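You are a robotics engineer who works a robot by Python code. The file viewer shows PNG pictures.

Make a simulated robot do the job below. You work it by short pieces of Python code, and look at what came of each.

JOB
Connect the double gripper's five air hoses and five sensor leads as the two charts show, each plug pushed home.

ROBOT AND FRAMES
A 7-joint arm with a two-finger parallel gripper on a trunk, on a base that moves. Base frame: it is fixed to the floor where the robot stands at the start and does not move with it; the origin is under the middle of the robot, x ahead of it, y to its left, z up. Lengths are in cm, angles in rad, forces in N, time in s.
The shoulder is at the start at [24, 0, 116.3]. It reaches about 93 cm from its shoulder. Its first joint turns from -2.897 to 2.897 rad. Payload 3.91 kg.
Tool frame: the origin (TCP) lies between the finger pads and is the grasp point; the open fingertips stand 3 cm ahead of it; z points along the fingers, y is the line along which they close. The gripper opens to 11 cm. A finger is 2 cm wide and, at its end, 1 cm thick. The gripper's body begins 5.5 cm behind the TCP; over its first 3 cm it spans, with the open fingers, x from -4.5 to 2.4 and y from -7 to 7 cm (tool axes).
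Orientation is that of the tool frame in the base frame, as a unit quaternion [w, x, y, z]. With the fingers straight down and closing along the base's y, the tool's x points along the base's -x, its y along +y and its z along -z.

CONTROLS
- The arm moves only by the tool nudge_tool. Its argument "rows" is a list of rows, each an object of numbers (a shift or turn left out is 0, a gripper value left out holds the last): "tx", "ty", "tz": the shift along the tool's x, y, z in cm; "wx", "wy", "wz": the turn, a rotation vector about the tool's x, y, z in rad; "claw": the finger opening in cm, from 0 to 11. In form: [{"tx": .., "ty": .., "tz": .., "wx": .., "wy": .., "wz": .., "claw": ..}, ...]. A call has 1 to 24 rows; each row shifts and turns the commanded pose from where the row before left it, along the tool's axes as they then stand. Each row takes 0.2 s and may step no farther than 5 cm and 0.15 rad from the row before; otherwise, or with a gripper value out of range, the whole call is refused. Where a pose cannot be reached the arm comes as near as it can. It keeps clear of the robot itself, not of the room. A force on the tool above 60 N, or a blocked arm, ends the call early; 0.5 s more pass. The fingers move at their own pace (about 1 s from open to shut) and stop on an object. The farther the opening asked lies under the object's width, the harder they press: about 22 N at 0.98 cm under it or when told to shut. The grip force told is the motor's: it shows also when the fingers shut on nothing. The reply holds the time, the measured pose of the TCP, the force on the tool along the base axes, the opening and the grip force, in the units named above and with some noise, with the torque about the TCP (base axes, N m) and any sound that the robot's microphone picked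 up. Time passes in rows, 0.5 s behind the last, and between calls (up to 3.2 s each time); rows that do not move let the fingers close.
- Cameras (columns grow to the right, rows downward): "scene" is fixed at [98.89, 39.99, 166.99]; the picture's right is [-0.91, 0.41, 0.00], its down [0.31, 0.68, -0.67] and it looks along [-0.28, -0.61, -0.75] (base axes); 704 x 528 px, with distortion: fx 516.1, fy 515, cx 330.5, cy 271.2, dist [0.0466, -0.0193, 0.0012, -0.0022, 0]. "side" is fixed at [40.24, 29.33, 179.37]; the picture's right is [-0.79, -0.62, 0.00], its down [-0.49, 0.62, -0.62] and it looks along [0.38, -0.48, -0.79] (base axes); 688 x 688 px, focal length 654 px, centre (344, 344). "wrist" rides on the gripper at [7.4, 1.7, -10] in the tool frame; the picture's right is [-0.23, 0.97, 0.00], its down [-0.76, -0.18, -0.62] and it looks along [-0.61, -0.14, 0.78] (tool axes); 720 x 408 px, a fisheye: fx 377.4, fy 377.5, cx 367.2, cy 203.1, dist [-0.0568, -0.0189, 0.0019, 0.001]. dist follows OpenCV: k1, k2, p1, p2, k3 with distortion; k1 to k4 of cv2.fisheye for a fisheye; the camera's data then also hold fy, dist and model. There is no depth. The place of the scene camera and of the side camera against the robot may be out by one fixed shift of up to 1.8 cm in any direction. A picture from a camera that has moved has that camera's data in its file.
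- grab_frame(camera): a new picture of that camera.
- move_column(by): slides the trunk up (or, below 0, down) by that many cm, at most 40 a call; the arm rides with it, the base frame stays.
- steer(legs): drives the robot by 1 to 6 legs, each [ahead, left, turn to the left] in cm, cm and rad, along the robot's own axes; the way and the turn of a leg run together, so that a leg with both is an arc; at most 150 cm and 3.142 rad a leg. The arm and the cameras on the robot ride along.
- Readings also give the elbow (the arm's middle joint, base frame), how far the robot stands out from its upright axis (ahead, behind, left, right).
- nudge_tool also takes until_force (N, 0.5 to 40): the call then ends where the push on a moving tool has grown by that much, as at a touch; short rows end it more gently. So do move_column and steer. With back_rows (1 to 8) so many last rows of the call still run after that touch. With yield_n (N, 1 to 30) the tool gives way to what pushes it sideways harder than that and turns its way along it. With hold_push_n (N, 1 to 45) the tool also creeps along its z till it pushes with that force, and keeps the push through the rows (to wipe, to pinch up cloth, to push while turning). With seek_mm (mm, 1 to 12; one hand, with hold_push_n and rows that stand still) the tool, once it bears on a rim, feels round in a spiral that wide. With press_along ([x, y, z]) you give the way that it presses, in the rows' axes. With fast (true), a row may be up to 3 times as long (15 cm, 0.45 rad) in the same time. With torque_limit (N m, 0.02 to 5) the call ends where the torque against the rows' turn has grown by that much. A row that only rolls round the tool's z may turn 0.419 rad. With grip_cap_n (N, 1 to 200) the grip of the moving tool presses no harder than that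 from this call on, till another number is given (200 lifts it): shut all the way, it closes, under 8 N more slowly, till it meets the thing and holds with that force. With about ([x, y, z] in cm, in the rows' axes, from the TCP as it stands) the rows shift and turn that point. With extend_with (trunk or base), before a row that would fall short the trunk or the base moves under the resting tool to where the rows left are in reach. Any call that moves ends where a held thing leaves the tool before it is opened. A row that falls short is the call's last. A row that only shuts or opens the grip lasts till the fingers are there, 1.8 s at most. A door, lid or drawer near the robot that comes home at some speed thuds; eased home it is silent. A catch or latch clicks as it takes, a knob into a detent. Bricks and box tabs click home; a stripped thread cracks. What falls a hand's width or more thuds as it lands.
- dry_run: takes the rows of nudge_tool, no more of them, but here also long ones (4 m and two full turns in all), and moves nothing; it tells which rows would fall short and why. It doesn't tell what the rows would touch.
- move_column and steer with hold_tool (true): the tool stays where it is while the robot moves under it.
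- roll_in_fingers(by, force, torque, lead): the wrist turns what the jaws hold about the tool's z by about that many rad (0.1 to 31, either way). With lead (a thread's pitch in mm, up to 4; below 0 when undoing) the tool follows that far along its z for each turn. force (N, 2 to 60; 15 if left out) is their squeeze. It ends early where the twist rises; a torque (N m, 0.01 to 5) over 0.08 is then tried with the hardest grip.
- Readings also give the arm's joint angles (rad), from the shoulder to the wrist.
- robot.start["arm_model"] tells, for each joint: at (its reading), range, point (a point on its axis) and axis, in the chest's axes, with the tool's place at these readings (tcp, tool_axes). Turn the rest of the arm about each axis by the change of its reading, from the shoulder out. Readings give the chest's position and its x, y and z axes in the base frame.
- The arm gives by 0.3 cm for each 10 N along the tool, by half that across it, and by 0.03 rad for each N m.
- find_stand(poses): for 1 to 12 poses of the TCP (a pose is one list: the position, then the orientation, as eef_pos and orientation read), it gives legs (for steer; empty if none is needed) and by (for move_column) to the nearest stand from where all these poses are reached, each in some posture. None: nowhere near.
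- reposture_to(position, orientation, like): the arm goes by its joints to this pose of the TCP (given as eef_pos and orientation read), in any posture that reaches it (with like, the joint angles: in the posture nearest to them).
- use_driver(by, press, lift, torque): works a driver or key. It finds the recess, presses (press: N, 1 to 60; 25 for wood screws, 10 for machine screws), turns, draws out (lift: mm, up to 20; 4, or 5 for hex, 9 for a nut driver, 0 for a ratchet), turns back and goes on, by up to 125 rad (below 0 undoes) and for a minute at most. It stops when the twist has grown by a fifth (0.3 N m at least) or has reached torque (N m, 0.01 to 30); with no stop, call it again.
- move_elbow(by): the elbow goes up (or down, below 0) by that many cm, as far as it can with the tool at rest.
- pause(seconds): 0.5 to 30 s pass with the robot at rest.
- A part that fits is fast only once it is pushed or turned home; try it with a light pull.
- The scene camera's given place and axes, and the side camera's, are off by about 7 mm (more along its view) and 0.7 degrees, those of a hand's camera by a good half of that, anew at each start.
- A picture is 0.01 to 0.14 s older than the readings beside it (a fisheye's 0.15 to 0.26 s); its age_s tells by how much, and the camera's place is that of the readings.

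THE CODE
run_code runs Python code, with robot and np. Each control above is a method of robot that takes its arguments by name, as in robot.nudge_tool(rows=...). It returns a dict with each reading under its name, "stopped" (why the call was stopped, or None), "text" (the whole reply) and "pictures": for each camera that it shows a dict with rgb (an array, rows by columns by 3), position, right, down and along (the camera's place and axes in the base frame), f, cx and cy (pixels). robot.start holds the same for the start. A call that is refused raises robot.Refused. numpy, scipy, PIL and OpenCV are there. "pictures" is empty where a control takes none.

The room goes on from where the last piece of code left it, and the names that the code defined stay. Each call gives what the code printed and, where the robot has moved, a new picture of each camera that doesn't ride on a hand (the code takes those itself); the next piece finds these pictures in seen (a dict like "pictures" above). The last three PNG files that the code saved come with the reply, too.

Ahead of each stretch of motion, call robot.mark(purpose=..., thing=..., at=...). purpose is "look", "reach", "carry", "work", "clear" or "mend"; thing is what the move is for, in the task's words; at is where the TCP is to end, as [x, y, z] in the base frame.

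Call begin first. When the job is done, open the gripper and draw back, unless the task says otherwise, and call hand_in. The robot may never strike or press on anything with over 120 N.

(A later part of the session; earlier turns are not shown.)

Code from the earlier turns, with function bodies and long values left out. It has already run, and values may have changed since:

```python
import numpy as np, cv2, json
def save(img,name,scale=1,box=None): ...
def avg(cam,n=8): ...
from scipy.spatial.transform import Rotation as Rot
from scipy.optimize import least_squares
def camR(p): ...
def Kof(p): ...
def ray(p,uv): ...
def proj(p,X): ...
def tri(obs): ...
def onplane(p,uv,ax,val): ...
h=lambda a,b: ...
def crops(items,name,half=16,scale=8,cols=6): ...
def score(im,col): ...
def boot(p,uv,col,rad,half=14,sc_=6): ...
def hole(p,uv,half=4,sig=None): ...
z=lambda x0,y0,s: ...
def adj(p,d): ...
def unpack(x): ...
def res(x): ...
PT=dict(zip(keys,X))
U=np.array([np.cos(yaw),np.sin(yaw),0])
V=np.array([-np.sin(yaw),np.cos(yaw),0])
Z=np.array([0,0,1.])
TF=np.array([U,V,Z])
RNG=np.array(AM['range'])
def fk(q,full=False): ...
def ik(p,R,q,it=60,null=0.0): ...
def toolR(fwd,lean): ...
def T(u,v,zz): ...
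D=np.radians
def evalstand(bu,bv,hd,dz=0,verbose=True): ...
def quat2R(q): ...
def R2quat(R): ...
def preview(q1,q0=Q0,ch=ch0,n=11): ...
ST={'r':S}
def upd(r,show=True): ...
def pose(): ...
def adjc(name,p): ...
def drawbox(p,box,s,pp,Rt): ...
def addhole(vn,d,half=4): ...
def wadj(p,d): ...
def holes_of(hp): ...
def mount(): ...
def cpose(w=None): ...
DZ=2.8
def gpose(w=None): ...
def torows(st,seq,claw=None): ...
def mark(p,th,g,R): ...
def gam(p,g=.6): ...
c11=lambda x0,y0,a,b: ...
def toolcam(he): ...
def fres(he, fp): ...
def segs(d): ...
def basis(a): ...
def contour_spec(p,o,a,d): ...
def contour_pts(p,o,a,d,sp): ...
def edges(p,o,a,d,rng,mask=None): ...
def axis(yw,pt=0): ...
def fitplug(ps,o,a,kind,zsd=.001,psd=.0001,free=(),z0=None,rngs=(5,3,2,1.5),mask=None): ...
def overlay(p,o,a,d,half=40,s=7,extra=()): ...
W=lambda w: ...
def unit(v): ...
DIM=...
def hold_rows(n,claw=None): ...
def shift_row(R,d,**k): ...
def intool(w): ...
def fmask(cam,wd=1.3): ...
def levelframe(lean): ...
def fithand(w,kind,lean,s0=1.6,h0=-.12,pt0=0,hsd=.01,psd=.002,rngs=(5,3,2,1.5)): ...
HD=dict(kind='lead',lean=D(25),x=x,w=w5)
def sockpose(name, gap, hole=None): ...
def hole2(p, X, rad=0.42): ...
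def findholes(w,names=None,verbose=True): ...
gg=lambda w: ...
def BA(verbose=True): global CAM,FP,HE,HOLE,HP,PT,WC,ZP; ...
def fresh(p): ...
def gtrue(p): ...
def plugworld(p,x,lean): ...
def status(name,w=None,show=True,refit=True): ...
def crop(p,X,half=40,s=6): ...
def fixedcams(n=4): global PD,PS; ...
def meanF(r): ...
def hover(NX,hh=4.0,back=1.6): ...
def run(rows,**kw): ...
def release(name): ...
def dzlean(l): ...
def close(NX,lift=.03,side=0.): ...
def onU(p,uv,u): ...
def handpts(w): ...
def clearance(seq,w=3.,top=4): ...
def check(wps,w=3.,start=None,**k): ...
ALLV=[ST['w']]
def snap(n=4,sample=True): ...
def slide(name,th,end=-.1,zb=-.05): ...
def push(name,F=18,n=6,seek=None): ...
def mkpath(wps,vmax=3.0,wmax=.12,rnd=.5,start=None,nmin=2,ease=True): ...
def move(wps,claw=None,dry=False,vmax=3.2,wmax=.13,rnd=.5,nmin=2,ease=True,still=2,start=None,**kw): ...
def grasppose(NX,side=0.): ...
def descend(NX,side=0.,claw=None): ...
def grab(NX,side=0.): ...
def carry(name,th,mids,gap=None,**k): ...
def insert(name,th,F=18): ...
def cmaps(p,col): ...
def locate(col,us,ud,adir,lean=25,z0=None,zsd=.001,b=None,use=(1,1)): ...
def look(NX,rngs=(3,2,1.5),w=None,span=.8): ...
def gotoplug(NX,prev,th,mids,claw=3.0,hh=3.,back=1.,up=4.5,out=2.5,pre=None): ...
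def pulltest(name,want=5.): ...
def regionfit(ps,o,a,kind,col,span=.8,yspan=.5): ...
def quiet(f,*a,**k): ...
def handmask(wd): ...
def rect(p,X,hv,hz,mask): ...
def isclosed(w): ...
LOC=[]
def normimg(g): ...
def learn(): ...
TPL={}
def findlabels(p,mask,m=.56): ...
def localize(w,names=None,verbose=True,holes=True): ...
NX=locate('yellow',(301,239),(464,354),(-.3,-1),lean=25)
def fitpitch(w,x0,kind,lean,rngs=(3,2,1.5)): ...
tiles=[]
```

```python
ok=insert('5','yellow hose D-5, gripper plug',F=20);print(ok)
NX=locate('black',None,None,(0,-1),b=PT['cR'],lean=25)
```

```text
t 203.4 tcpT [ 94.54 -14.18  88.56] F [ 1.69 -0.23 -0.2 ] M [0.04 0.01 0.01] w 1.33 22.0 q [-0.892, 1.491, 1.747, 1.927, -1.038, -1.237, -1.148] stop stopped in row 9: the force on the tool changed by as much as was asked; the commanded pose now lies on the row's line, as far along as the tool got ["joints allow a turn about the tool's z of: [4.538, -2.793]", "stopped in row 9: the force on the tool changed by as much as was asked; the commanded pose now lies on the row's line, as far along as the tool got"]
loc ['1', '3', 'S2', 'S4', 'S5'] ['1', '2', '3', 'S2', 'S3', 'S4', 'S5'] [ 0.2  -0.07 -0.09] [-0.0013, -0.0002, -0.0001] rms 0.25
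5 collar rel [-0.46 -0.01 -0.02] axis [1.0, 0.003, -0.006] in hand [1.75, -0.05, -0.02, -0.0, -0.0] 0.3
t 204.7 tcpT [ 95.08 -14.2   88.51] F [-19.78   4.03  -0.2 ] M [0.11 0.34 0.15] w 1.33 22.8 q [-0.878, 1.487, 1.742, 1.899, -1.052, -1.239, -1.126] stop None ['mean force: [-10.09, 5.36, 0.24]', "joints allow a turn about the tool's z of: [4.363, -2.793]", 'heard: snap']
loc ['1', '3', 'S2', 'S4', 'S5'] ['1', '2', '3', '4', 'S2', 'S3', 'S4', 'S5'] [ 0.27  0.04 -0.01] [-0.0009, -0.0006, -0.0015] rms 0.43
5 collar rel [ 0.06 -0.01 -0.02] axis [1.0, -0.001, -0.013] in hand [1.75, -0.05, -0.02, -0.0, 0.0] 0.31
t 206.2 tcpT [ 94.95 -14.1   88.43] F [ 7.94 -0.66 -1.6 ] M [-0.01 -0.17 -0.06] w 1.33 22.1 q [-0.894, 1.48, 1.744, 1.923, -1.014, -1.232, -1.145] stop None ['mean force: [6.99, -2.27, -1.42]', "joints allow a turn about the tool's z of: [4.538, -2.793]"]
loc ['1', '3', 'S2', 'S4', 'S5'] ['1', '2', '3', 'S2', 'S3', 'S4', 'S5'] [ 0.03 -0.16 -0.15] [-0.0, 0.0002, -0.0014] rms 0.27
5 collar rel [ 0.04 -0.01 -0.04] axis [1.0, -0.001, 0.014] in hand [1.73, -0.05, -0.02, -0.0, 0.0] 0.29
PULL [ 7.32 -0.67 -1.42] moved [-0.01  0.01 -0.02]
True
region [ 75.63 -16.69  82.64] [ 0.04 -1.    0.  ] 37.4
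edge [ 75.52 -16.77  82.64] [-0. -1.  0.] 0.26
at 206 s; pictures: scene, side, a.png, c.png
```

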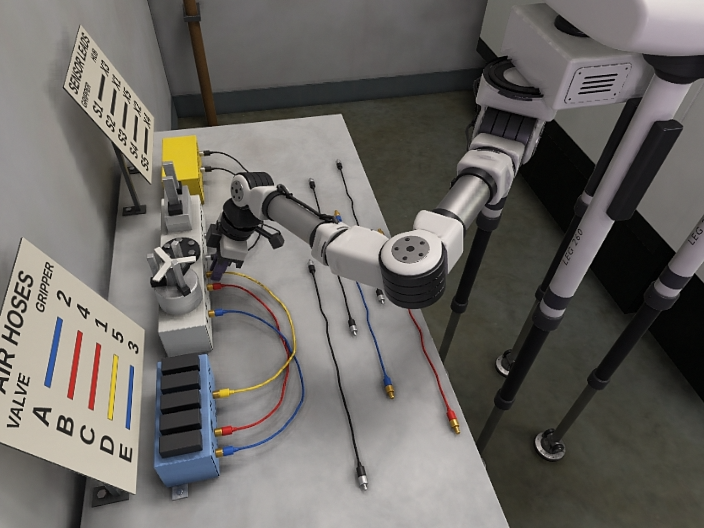

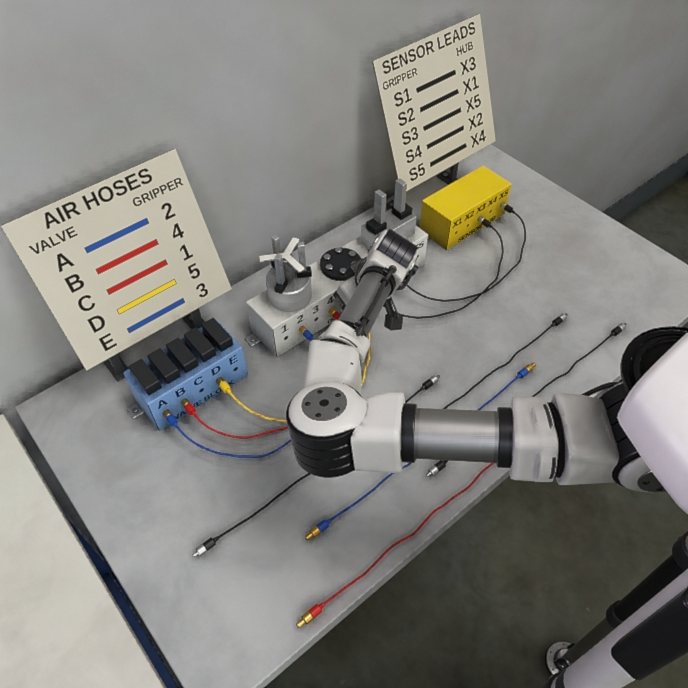

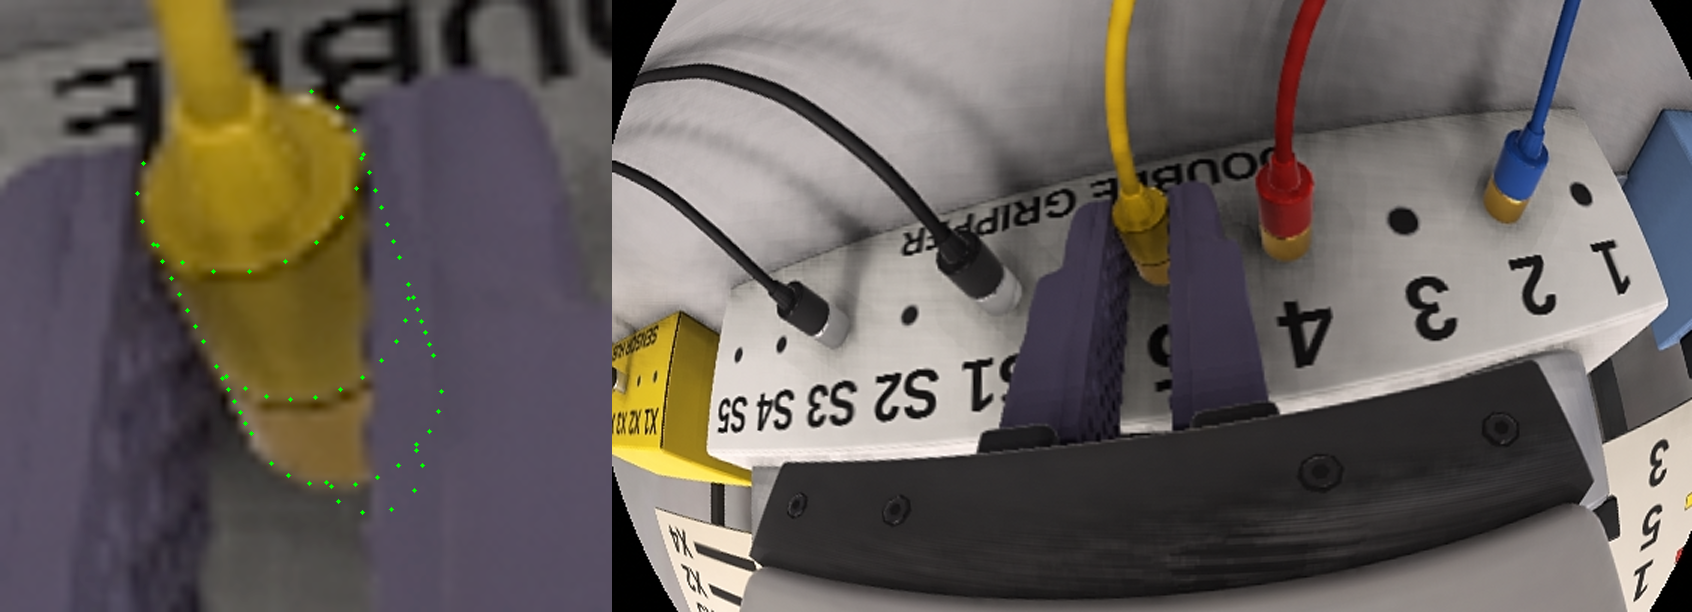

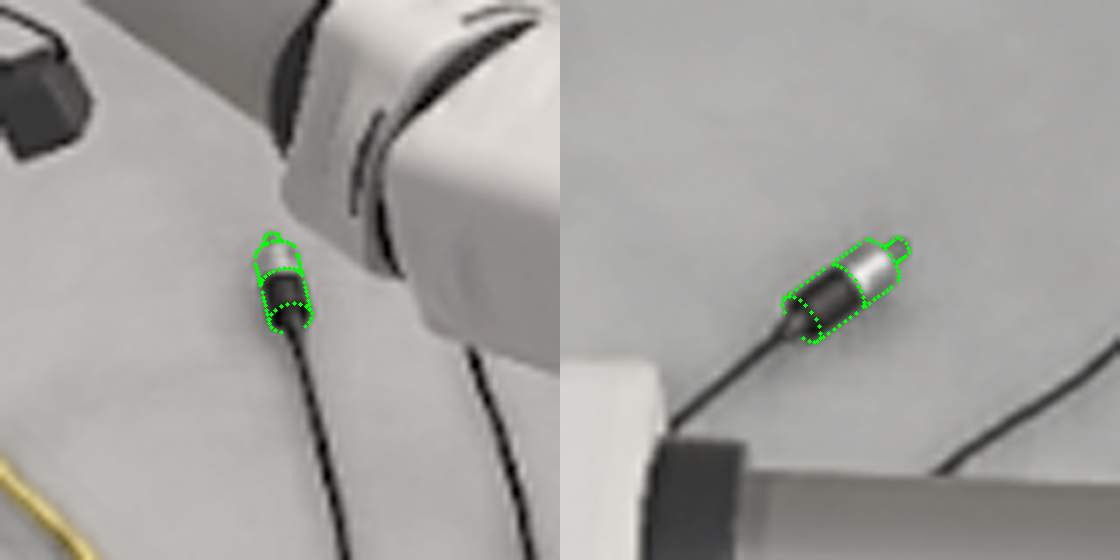

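```python
CH=np.array(ST['r']['chest position']);RB=np.array(ST['r']['chest axes']).T
print(TF@CH,TF@RB[:,0],ST['r']['robot x, y, heading'])
RB=Rot.from_euler('z',ST['r']['robot x, y, heading'][2]).as_matrix()
def margin(g,yawd,lean,dv=0,du=0):
    R=toolR(T(np.cos(D(yawd)),np.sin(D(yawd)),0),D(lean));p=g-DZ*R[:,2];best=(-9,None)
    for seed in([-.7,1.6,1.8,2,-1.4,-1.4,np.clip(-1-D(yawd),-2.8,2.8)],[-.2,2.1,2.3,2.1,-1.9,-1,np.clip(-1-D(yawd),-2.8,2.8)]):
        q,e,a=ik(RB.T@(p-CH-V*dv-U*du),RB.T@R,np.array(seed,float),120,.1);m=np.minimum(q-RNG[:,0],RNG[:,1]-q).min()-e-3*a
        if m>best[0]: best=(round(float(m),2),q)
    return best
for n,g,yw,l in[('cL after',T(77,-17,82.6),100,22),('cL after',T(77,-17,82.6),110,22),('cL after X2',T(77,-11,82.6),105,22),('bL',T(70,1.8,82.6),90,22),('bR',T(70,-47,82.6),-100,22),('aL',T(62.3,-5,82.6),90,22),('aR',T(61.4,-51,82.6),-90,22),('aR2',T(64,-50,82.6),-130,22),('blue1L',T(66.5,16,82.6),90,22),('blue1R after',T(70,-20,82.6),-115,28),('red1L',T(57.3,25,82.6),90,22),('red1R after',T(64,-10,82.6),-125,28),('red1R',T(57.3,-21.5,82.6),-90,28)]:
    print(n,yw,margin(g,yw,l),'| shifted',margin(g,yw,l,dv=-12,du=-3))
```

```text
[ 29.94 -10.78 115.96] [ 1.  0. -0.] [13.4, -14.15, -0.225]
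cL after 100 (-0.32, array([-0.72,  1.26,  1.71,  2.07, -1.22, -1.98, -3.  ])) | shifted (0.12, array([-0.96,  1.51,  1.86,  2.05, -1.28, -1.72, -2.88]))
cL after 110 (-0.77, array([-0.36,  2.05,  2.31,  2.02, -1.86, -1.12, -3.  ])) | shifted (-0.03, array([-0.95,  1.51,  1.85,  2.01, -1.34, -1.73, -3.  ]))
cL after X2 105 (-0.25, array([-0.88,  1.33,  1.77,  2.1 , -1.25, -1.91, -3.  ])) | shifted (0.19, array([-1.09,  1.51,  1.85,  2.03, -1.27, -1.71, -2.81]))
bL 90 (0.16, array([-1.34,  1.49,  1.94,  2.41, -1.07, -1.74, -2.69])) | shifted (0.35, array([-1.56,  1.5 ,  1.88,  2.21, -1.03, -1.62, -2.29]))
bR -100 (0.52, array([-0.36,  1.27,  1.71,  2.05, -1.25, -1.21,  0.04])) | shifted (0.39, array([-0.72,  1.28,  1.76,  2.17, -1.33, -1.21,  0.28]))
aL 90 (-1.92, array([-1.24,  1.39,  2.02,  2.57, -1.04, -1.89, -3.  ])) | shifted (0.07, array([-1.6 ,  1.49,  1.98,  2.5 , -0.97, -1.71, -2.53]))
aR -90 (0.4, array([-0.18,  1.25,  1.75,  2.17, -1.04, -1.27, -0.47])) | shifted (0.19, array([-0.6 ,  1.26,  1.84,  2.38, -1.07, -1.24, -0.26]))
aR2 -130 (0.59, array([-0.2 ,  1.27,  1.69,  1.97, -1.43, -1.25,  0.51])) | shifted (0.41, array([-0.57,  1.3 ,  1.76,  2.15, -1.48, -1.27,  0.69]))
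blue1L 90 (0.21, array([-1.77,  1.51,  1.92,  2.35, -0.96, -1.6 , -2.22])) | shifted (0.51, array([-1.82,  1.47,  1.83,  2.04, -0.99, -1.5 , -1.87]))
blue1R after -115 (0.3, array([-1.22,  1.29,  1.83,  2.26, -1.59, -1.27,  0.99])) | shifted (0.46, array([-1.43,  1.33,  1.79,  2.11, -1.72, -1.39,  1.35]))
red1L 90 (0.21, array([-2.17,  1.53,  1.94,  2.35, -0.91, -1.44, -1.87])) | shifted (0.59, array([-2.09,  1.45,  1.81,  1.97, -0.98, -1.38, -1.56]))
red1R after -125 (0.22, array([-1.53,  1.39,  1.91,  2.35, -1.68, -1.35,  1.39])) | shifted (0.46, array([-1.65,  1.43,  1.85,  2.1 , -1.8 , -1.48,  1.75]))
red1R -90 (-8.78, array([-1.57,  1.3 ,  2.19,  2.57, -1.07, -1.14,  0.35])) | shifted (-0.33, array([-1.88,  1.4 ,  2.04,  2.57, -1.47, -1.15,  0.91]))
at 206 s; pictures: none, as the robot has not moved
```

```python
PS_=[('X4',T(96.3,-54.7,86),0,22),('cL',T(77,-18,82.6),105,22),('S5',T(96.3,-33,86),0,22),('bL',T(70,1.8,82.6),90,22),('bR',T(70,-47,82.6),-105,22),('aL',T(62.3,-5,82.6),90,22),('aR2',T(63,-50,82.6),-125,22),('blue1L',T(66.5,16,82.6),90,22),('b1R',T(70,-22,82.6),-115,28),('red1R',T(64,-10,82.6),-125,28),('C',T(96.3,17.8,86),0,25),('1',T(96.3,0,86),0,28)]
for dv,du in[(-14,-3),(-18,-3),(-18,-5),(-21,-2),(-16,-6)]:
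    print(dv,du,[(n,margin(g,yw,l,dv,du)[0]) for n,g,yw,l in PS_])
```

```text
-14 -3 [('X4', 0.61), ('cL', 0.08), ('S5', 0.66), ('bL', 0.38), ('bR', 0.39), ('aL', 0.09), ('aR2', 0.33), ('blue1L', 0.53), ('b1R', 0.46), ('red1R', 0.5), ('C', 0.83), ('1', 0.86)]
-18 -3 [('X4', 0.61), ('cL', 0.17), ('S5', 0.68), ('bL', 0.44), ('bR', 0.35), ('aL', 0.14), ('aR2', 0.27), ('blue1L', 0.55), ('b1R', 0.51), ('red1R', 0.48), ('C', 0.81), ('1', 0.87)]
-18 -5 [('X4', 0.62), ('cL', 0.2), ('S5', 0.68), ('bL', 0.44), ('bR', 0.41), ('aL', 0.19), ('aR2', 0.33), ('blue1L', 0.55), ('b1R', 0.57), ('red1R', 0.47), ('C', 0.67), ('1', 0.87)]
-21 -2 [('X4', 0.61), ('cL', 0.23), ('S5', 0.68), ('bL', 0.46), ('bR', 0.3), ('aL', 0.16), ('aR2', 0.21), ('blue1L', 0.58), ('b1R', 0.52), ('red1R', 0.45), ('C', 0.68), ('1', 0.87)]
-16 -6 [('X4', 0.63), ('cL', 0.17), ('S5', 0.68), ('bL', 0.42), ('bR', 0.46), ('aL', 0.19), ('aR2', 0.38), ('blue1L', 0.53), ('b1R', 0.58), ('red1R', 0.48), ('C', 0.73), ('1', 0.87)]
at 206 s; pictures: none, as the robot has not moved
```

```python
NX['lean']=D(22)
gotoplug(NX,'yellow hose D-5, gripper plug','sensor lead S5-X4, hub plug',[(T(84,-13,91),toolR(U-V*.9,D(24)))])
```

```text
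clear [((1.3, 0), ('tip', 'grip')), ((1.41, 0), ('tip', 'flange')), ((2.3, 0), ('finger', 'grip')), ((2.41, 0), ('finger', 'flange'))] of 20
19 rows
every row is in reach
t 207.5 tcpT [ 94.91 -14.08  88.46] F [ 0.43 -0.52 -0.2 ] M [-0.01 -0.02 -0.02] w 2.6 0.2 q [-0.894, 1.478, 1.744, 1.922, -1.016, -1.232, -1.141] stop None ['mean force: [-0.17, -0.32, -0.6]', "joints allow a turn about the tool's z of: [4.538, -2.793]"]
t 211.6 tcpT [ 75.16 -13.27  88.51] F [ 0.45 -0.62  0.8 ] M [ 0.   -0.02 -0.02] w 2.97 0.1 q [-1.283, 1.517, 1.798, 2.276, -1.613, -1.119, 0.627] stop None ['mean force: [-0.01, -0.14, 0.38]', "joints allow a turn about the tool's z of: [2.269, -3.665]"]
  G [ 75.23 -14.33  85.89] err [-0.29 -0.26  0.25] rot err [-0.001, 0.008, 0.001] 18 rows
loc ['S2'] ['S2'] [-0.07 -0.09  0.01] [-0.0, -0.0, -0.0002] rms 0.17
region [ 75.4  -16.72  82.64] [-0.02 -1.    0.  ] 21.5
plug [ 75.46 -16.69  82.64] [ 0. -1. -0.] 0.36 moved [-0.06  0.08 -0.  ]
at 212 s; pictures: scene, side, a.png
```

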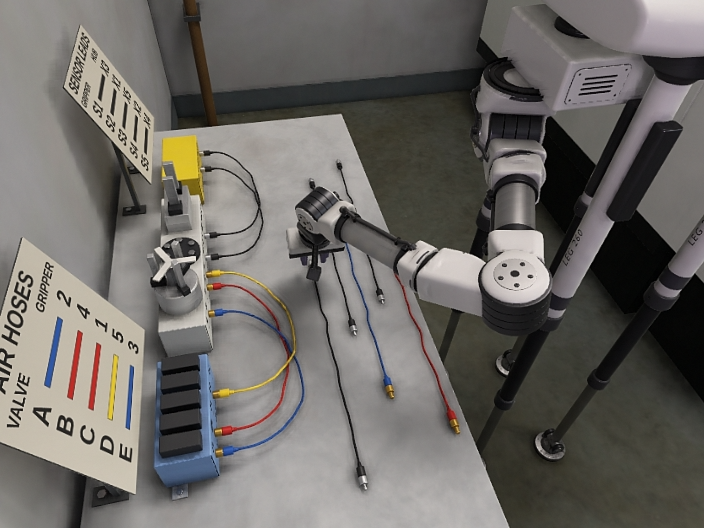

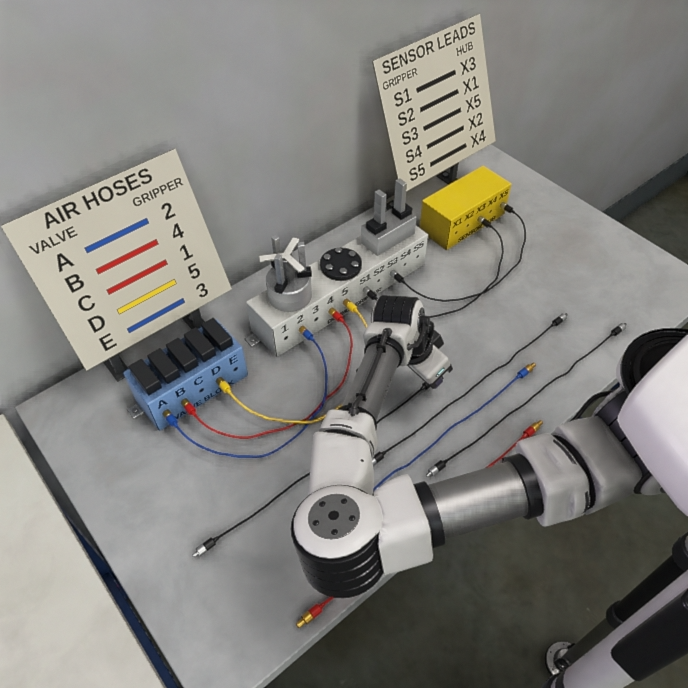

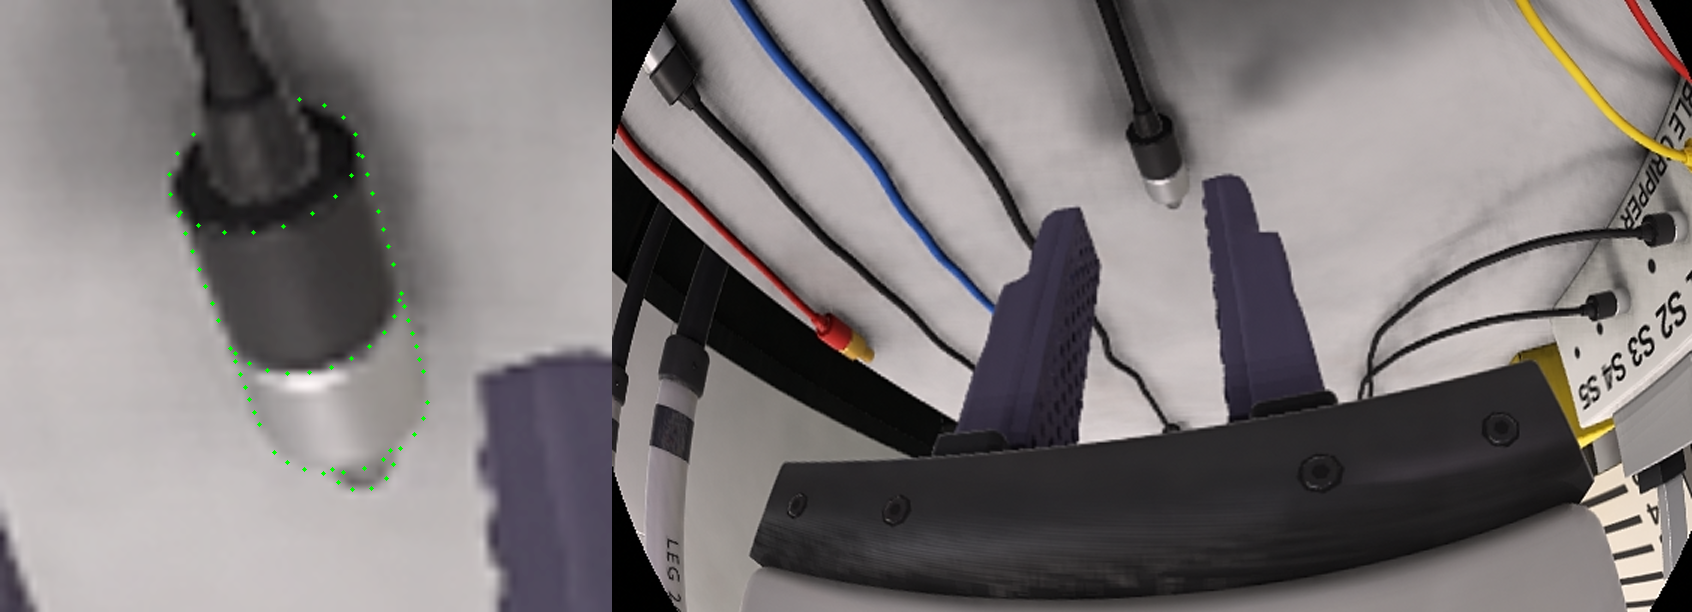

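```python
if grab(NX):
    g,R=gpose();l=NX['lean'];th='sensor lead S5-X4, hub plug'
    mark('carry',th,*sockpose('X4',1.7))
    move([(g+Z*5+U*2.2-V*2.5,R)],still=0)
    r=upd(robot.steer(legs=[[-3.5,-20.,0.]]));print(r['robot x, y, heading'],TF@gpose()[0])
    if not r['stopped']:
        ok=carry('X4',th,lambda g1,R1:[(T(77,-55,88.3),toolR(U*.5-V,l)),(T(86,-56.5,89),toolR(U-.15*V,l)),(g1-U*2.2+Z*1.6,R1)])
```

```text
t 214.3 tcpT [ 75.41 -13.81  85.07] F [0.39 1.01 0.3 ] M [-0.   -0.03  0.01] w 3.0 0.2 q [-1.257, 1.473, 1.881, 2.239, -1.531, -1.075, 0.625] stop stopped in row 11: the force on the tool changed by as much as was asked; the commanded pose now lies on the row's line, as far along as the tool got ["joints allow a turn about the tool's z of: [2.269, -3.665]", "stopped in row 11: the force on the tool changed by as much as was asked; the commanded pose now lies on the row's line, as far along as the tool got"]
  touch G [ 75.31 -14.89  82.5 ] aim [ 75.45 -14.99  82.58]
t 215.6 tcpT [ 75.41 -13.81  85.07] F [ 0.79 -0.33  0.5 ] M [ 0.01 -0.02  0.  ] w 1.3 21.8 q [-1.257, 1.473, 1.881, 2.239, -1.529, -1.075, 0.625] stop None ['mean force: [-0.21, 0.04, -0.13]', "joints allow a turn about the tool's z of: [2.269, -3.665]"]
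in hand [ 1.88 -0.02  0.02  0.    0.  ] 0.23 G [ 75.31 -14.89  82.49]
t 216.6 tcpT [ 77.5  -16.4   90.21] F [ 0.27  1.09 -0.5 ] M [-0.03 -0.01  0.02] w 1.3 22.3 q [-1.168, 1.511, 1.742, 2.22, -1.628, -1.143, 0.559] stop None ["joints allow a turn about the tool's z of: [2.443, -3.84]"]
  G [ 77.5  -17.4   87.71] err [-0.01 -0.01  0.22] rot err [-0.003, 0.001, 0.002] 3 rows
t 218.9 tcpT [ 74.13 -36.15  90.31] F [ 0.12 -0.08  0.  ] M [-0.01 -0.   -0.02] w 1.3 21.7 q [-1.168, 1.511, 1.744, 2.22, -1.627, -1.143, 0.56] stop None []
[5.84, -32.95, -0.217] [ 73.98 -37.04  87.54]
clear [((2.57, 21), ('tip', 'hub')), ((3.42, 21), ('finger', 'hub')), ((5.54, 21), ('body', 'hub')), ((7.13, 21), ('neck', 'hub'))] of 22
21 rows
every row is in reach
t 223.7 tcpT [ 93.63 -54.89  88.65] F [-0.31  0.44  0.6 ] M [ 0.02  0.02 -0.01] w 1.29 22.0 q [-0.344, 1.435, 1.655, 1.59, -1.059, -1.377, -1.304] stop None ['mean force: [-0.11, -0.11, 0.02]', "joints allow a turn about the tool's z of: [4.363, -2.618]"]
  G [ 94.51 -54.96  86.04] err [ 0.09 -0.24  0.13] rot err [-0.0, -0.002, -0.003] 21 rows
loc ['X1', 'X2'] ['X1', 'X2', 'X3'] [ 0.08 -0.01 -0.05] [0.0003, -0.0, -0.0002] rms 0.43
X4 collar rel [-1.52 -0.25  0.09] axis [1.0, -0.003, 0.002] in hand [1.89, -0.05, 0.03, -0.0, -0.0] 0.26
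at 224 s; pictures: scene, side, b.png, a.png
```

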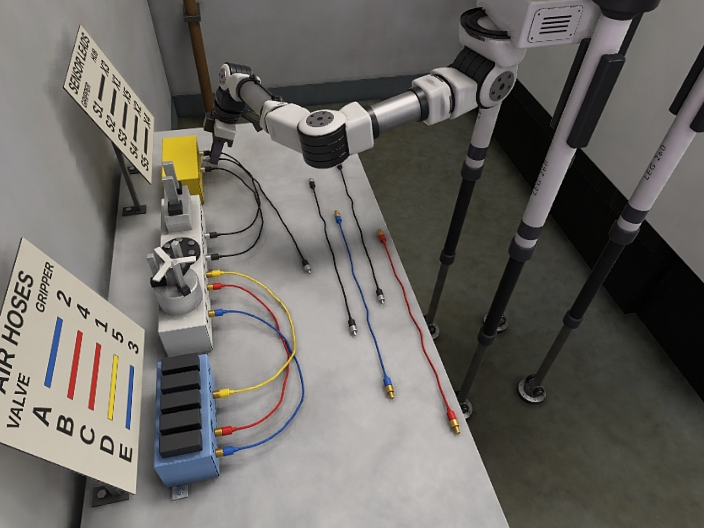

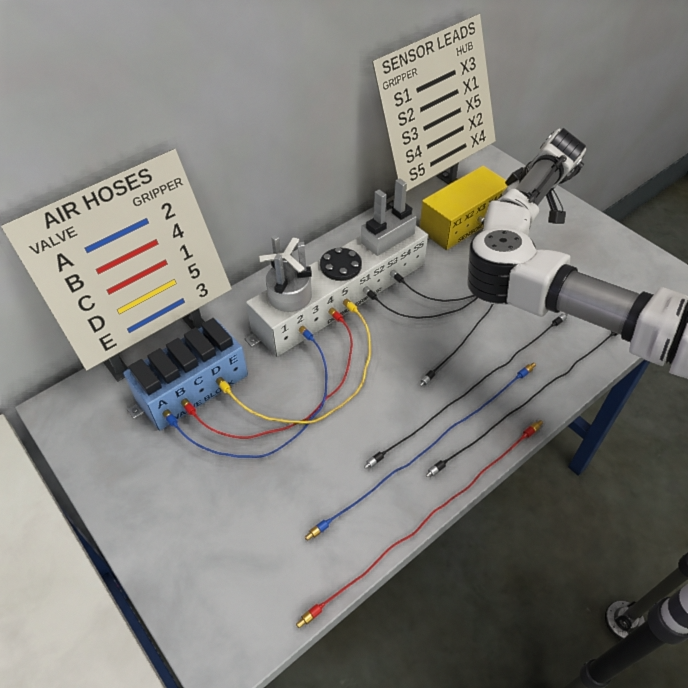

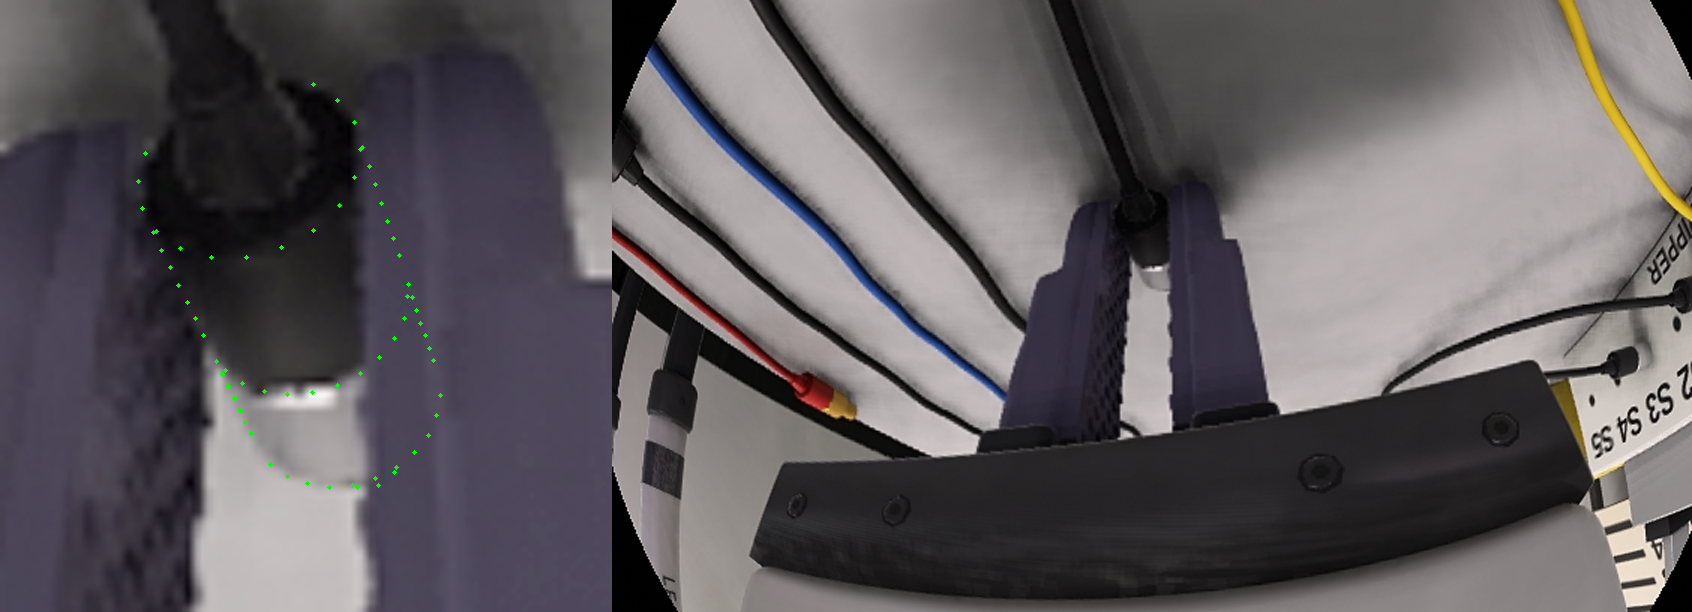

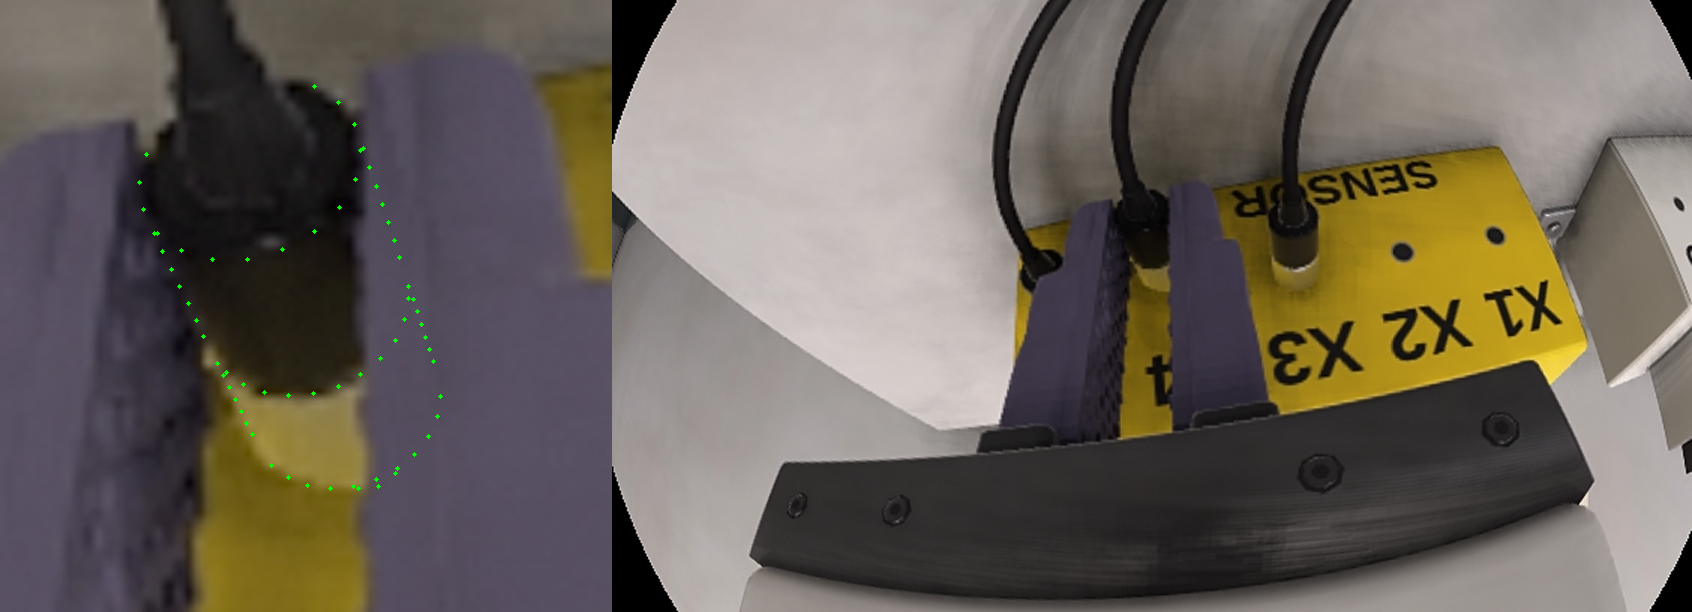

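```python
ok=insert('X4','sensor lead S5-X4, hub plug');print(ok)
NX=locate('black',(305,265),(429,375),(-.3,1),lean=22)
```

```text
t 225.4 tcpT [ 94.54 -54.75  88.54] F [-6.28  1.04  0.2 ] M [0.01 0.13 0.05] w 1.29 22.2 q [-0.332, 1.429, 1.644, 1.539, -1.073, -1.372, -1.271] stop None ["joints allow a turn about the tool's z of: [4.363, -2.618]"]
loc ['X1', 'X2'] ['X1', 'X2'] [ 0.05 -0.06 -0.01] [0.0004, -0.0002, -0.0003] rms 0.63
X4 collar rel [-0.54  0.01 -0.06] axis [1.0, 0.005, -0.009] in hand [1.88, -0.06, 0.02, -0.0, -0.0] 0.26
t 226.9 tcpT [ 95.25 -54.74  88.52] F [-16.45   3.35  -0.6 ] M [0.05 0.37 0.1 ] w 1.29 21.4 q [-0.319, 1.428, 1.637, 1.506, -1.082, -1.372, -1.248] stop None ['mean force: [-10.09, 4.15, 0.38]', "joints allow a turn about the tool's z of: [4.363, -2.618]", 'heard: snap']
loc ['X1', 'X2'] ['X1', 'X2'] [ 0.13 -0.2  -0.08] [0.0003, -0.0001, -0.0005] rms 0.48
X4 collar rel [ 0.13 -0.   -0.05] axis [1.0, 0.005, -0.016] in hand [1.88, -0.06, 0.02, 0.0, -0.0] 0.26
t 228.3 tcpT [ 95.16 -54.57  88.44] F [ 5.32 -1.77 -0.3 ] M [-0.06 -0.1  -0.08] w 1.29 22.4 q [-0.33, 1.424, 1.639, 1.529, -1.061, -1.368, -1.262] stop None ['mean force: [4.32, -2.92, -0.58]', "joints allow a turn about the tool's z of: [4.363, -2.618]"]
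loc ['X1', 'X2'] ['X1', 'X2'] [ 0.17 -0.    0.07] [0.0007, -0.0001, -0.0003] rms 0.61
X4 collar rel [ 0.13  0.   -0.06] axis [1.0, 0.005, -0.001] in hand [1.88, -0.06, 0.02, -0.0, -0.0] 0.26
PULL [ 4.86 -1.89 -0.58] moved [ 0.    0.01 -0.  ]
True
region [ 76.12 -15.11  82.64] [-0.25  0.97  0.  ] 26.0
edge [ 76.2  -15.13  82.64] [-0.24  0.97  0.  ] 0.35
at 228 s; pictures: scene, side, a.png, c.png
```

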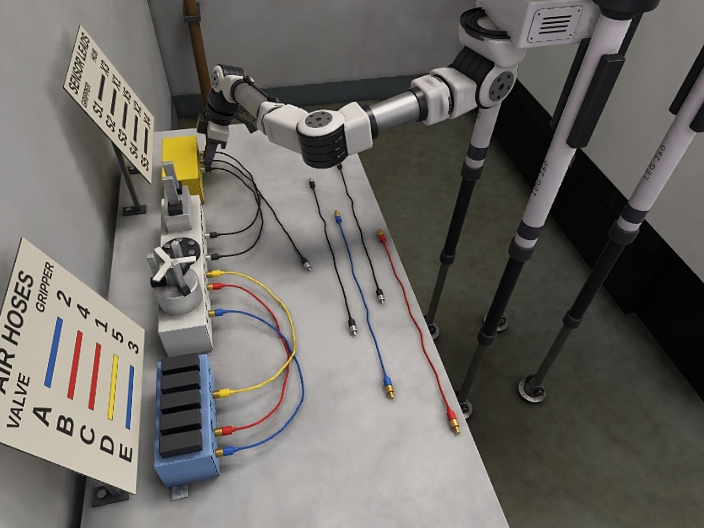

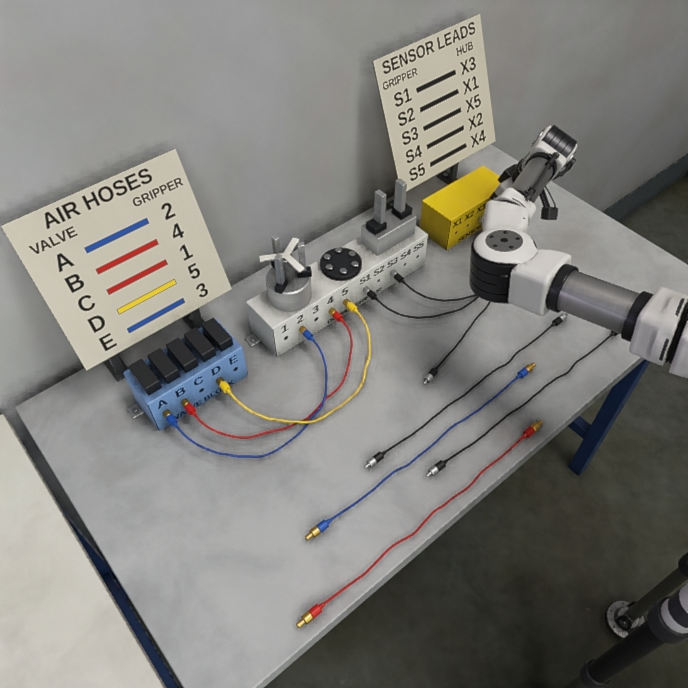

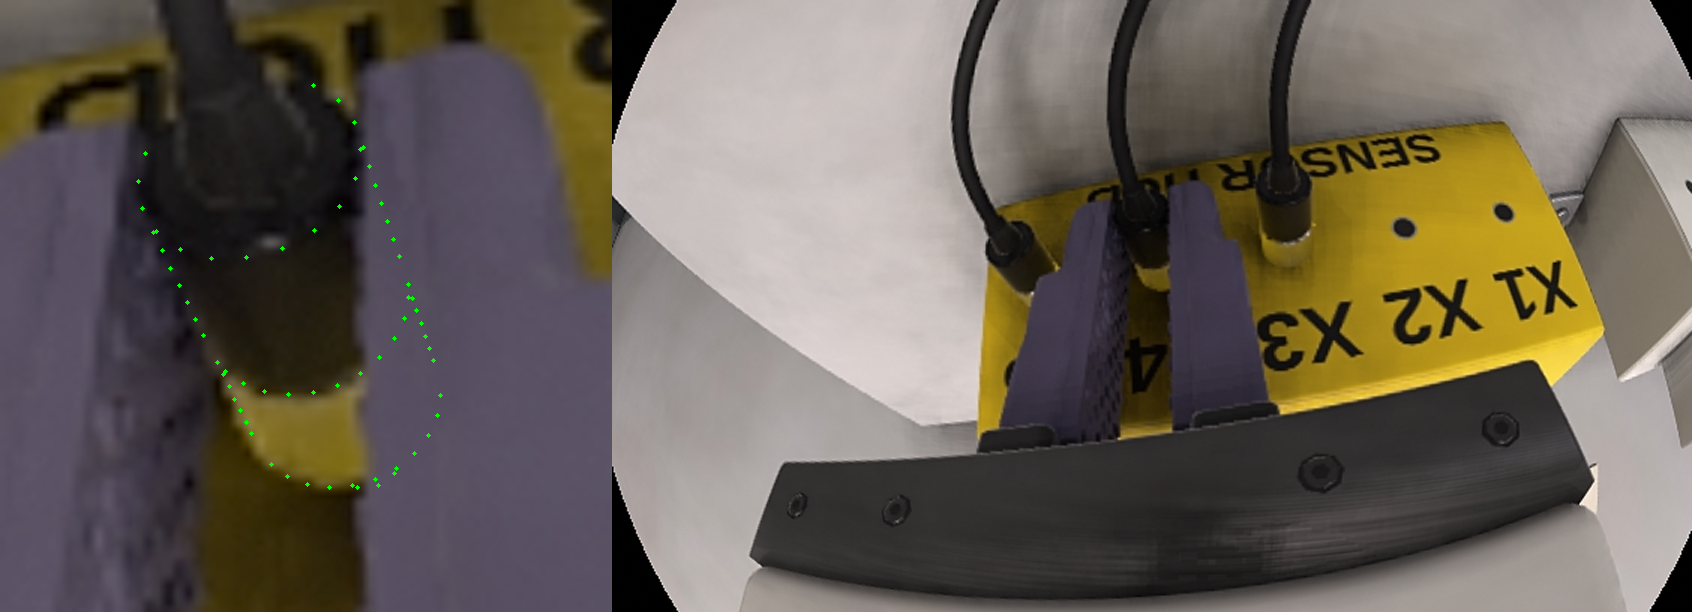

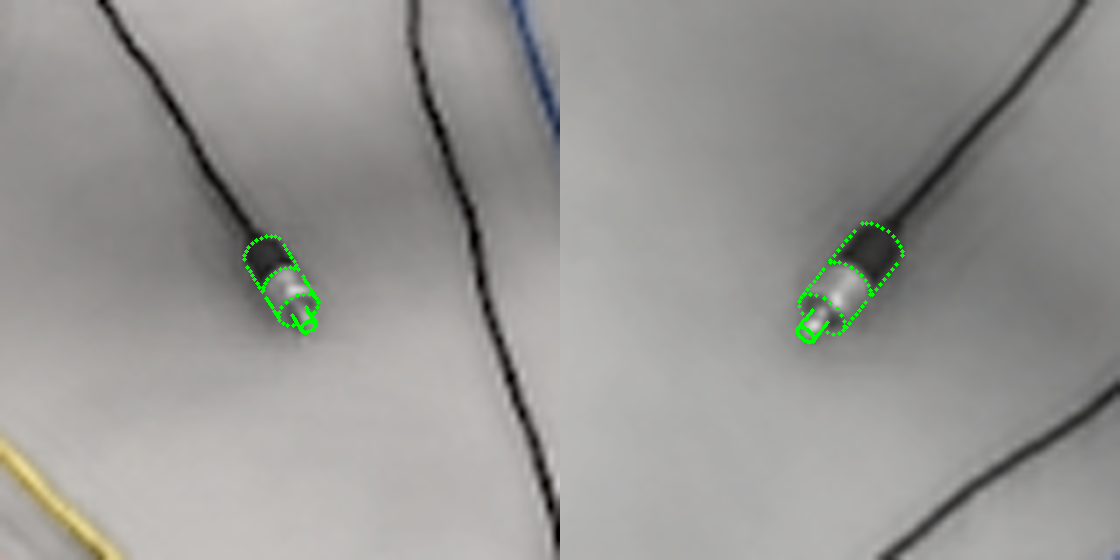

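```python
gotoplug(NX,'sensor lead S5-X4, hub plug','sensor lead S5-X4, gripper plug',[(T(84,-37,91.5),toolR(U+V*1.1,D(22)))])
```

```text
clear [((1.47, 0), ('tip', 'hub')), ((2.31, 0), ('finger', 'hub')), ((5.94, 0), ('body', 'hub')), ((7.09, 0), ('neck', 'hub'))] of 26
21 rows
every row is in reach
t 229.5 tcpT [ 95.17 -54.58  88.44] F [0.01 0.41 0.5 ] M [-0.01 -0.02 -0.02] w 2.6 0.0 q [-0.33, 1.422, 1.637, 1.525, -1.061, -1.367, -1.26] stop None ['mean force: [-0.2, -0.38, 0.03]', "joints allow a turn about the tool's z of: [4.363, -2.618]"]
t 234.4 tcpT [ 76.92 -18.61  88.54] F [-0.59 -0.54  0.2 ] M [0.   0.03 0.  ] w 2.96 0.0 q [-1.129, 1.536, 1.777, 2.056, -1.293, -1.761, -2.745] stop None ['mean force: [-0.13, -0.04, 0.07]', "joints allow a turn about the tool's z of: [5.76, -0.349]"]
  G [ 76.68 -17.55  85.92] err [-0.18  0.2   0.28] rot err [0.0, -0.001, -0.006] 22 rows
loc ['3'] ['4', '5'] [0.13 0.01 0.  ] [-0.0003, -0.0002, -0.0003] rms 0.25
region [ 76.07 -15.16  82.64] [-0.28  0.96  0.  ] 24.7
plug [ 76.19 -15.1   82.64] [-0.24  0.97 -0.  ] 0.42 moved [-0.01  0.02 -0.  ]
at 234 s; pictures: scene, side, a.png
```

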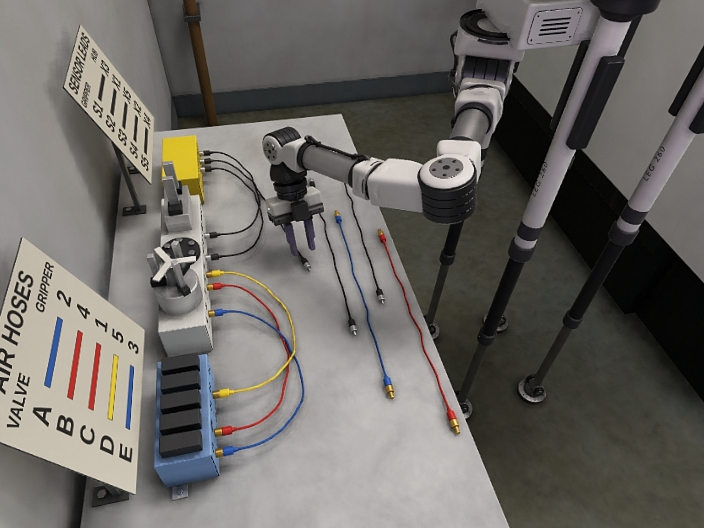

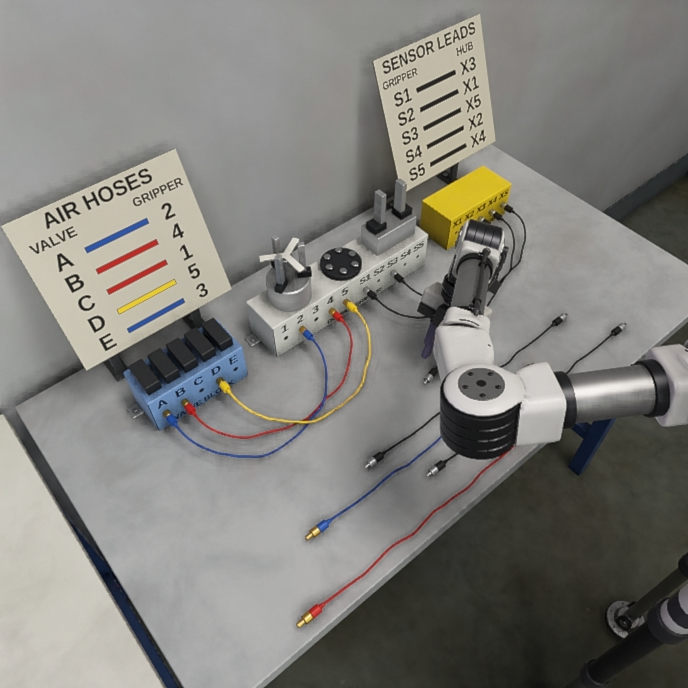

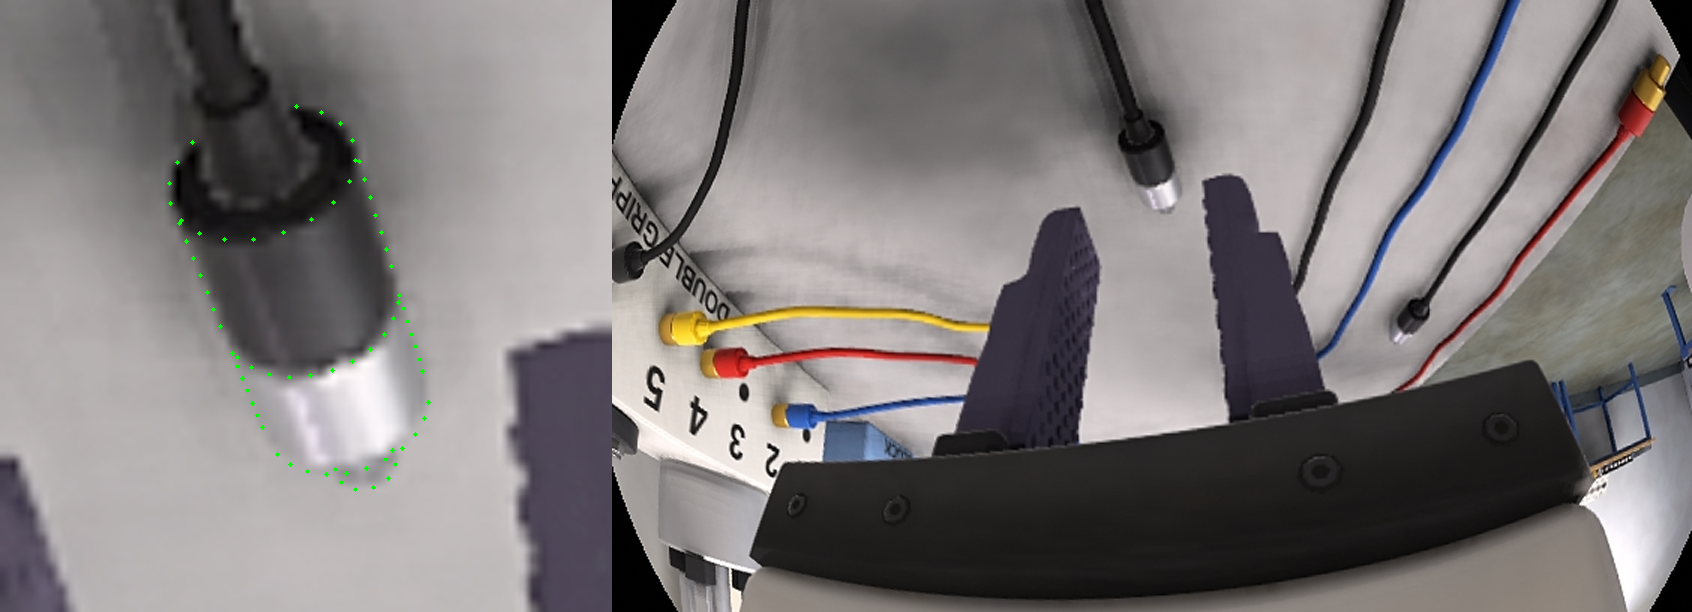

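```python
SG=1.62
if grab(NX):
    g,R=gpose();l=NX['lean']
    ok=carry('S5','sensor lead S5-X4, gripper plug',lambda g1,R1:[(g+Z*4+U*2,R),(T(86.5,-24,89.3),toolR(U+.55*V,l)),(g1-U*2.4+Z*1.7,R1)])
```

```text
t 237.2 tcpT [ 76.86 -17.6   85.22] F [0.11 0.43 0.2 ] M [ 0.01 -0.05  0.02] w 2.96 0.0 q [-1.134, 1.492, 1.848, 2.019, -1.227, -1.716, -2.733] stop stopped in row 11: the force on the tool changed by as much as was asked; the commanded pose now lies on the row's line, as far along as the tool got ["joints allow a turn about the tool's z of: [5.76, -0.349]", "stopped in row 11: the force on the tool changed by as much as was asked; the commanded pose now lies on the row's line, as far along as the tool got"]
  touch G [ 76.56 -16.56  82.76] aim [ 76.58 -16.68  82.58]
t 238.5 tcpT [ 76.81 -17.77  85.28] F [ 0.22 -0.05  0.7 ] M [0.01 0.02 0.01] w 1.29 22.2 q [-1.136, 1.492, 1.847, 2.019, -1.229, -1.717, -2.733] stop None ['mean force: [0.33, 0.59, -0.15]', "joints allow a turn about the tool's z of: [5.76, -0.349]"]
in hand [ 1.69  0.    0.02  0.   -0.  ] 0.32 G [ 76.48 -16.72  82.64]
clear [((2.4, 22), ('tip', 'grip')), ((3.24, 22), ('finger', 'grip')), ((3.83, 22), ('body', 'par')), ((3.9, 22), ('tip', 'par'))] of 23
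21 rows
every row is in reach
t 243.2 tcpT [ 93.43 -33.12  88.79] F [-0.49 -0.11  0.3 ] M [0.01 0.02 0.  ] w 1.3 21.5 q [-0.838, 1.571, 1.799, 1.806, -1.168, -1.148, -1.084] stop None ['mean force: [-0.12, 0.04, 0.11]', "joints allow a turn about the tool's z of: [4.189, -2.793]"]
  G [ 94.67 -33.1   86.1 ] err [0.06 0.09 0.2 ] rot err [0.002, -0.002, 0.001] 21 rows
loc ['S2', 'S4', 'X1', 'X2'] ['5', 'S1', 'S2', 'S3', 'X1', 'X2', 'X3'] [ 0.05 -0.01 -0.07] [-0.0013, -0.0006, -0.0024] rms 0.71
S5 collar rel [-1.58  0.04  0.14] axis [1.0, -0.002, 0.003] in hand [1.7, -0.03, 0.02, 0.0, -0.0] 0.22
at 243 s; pictures: scene, side, b.png, a.png
```

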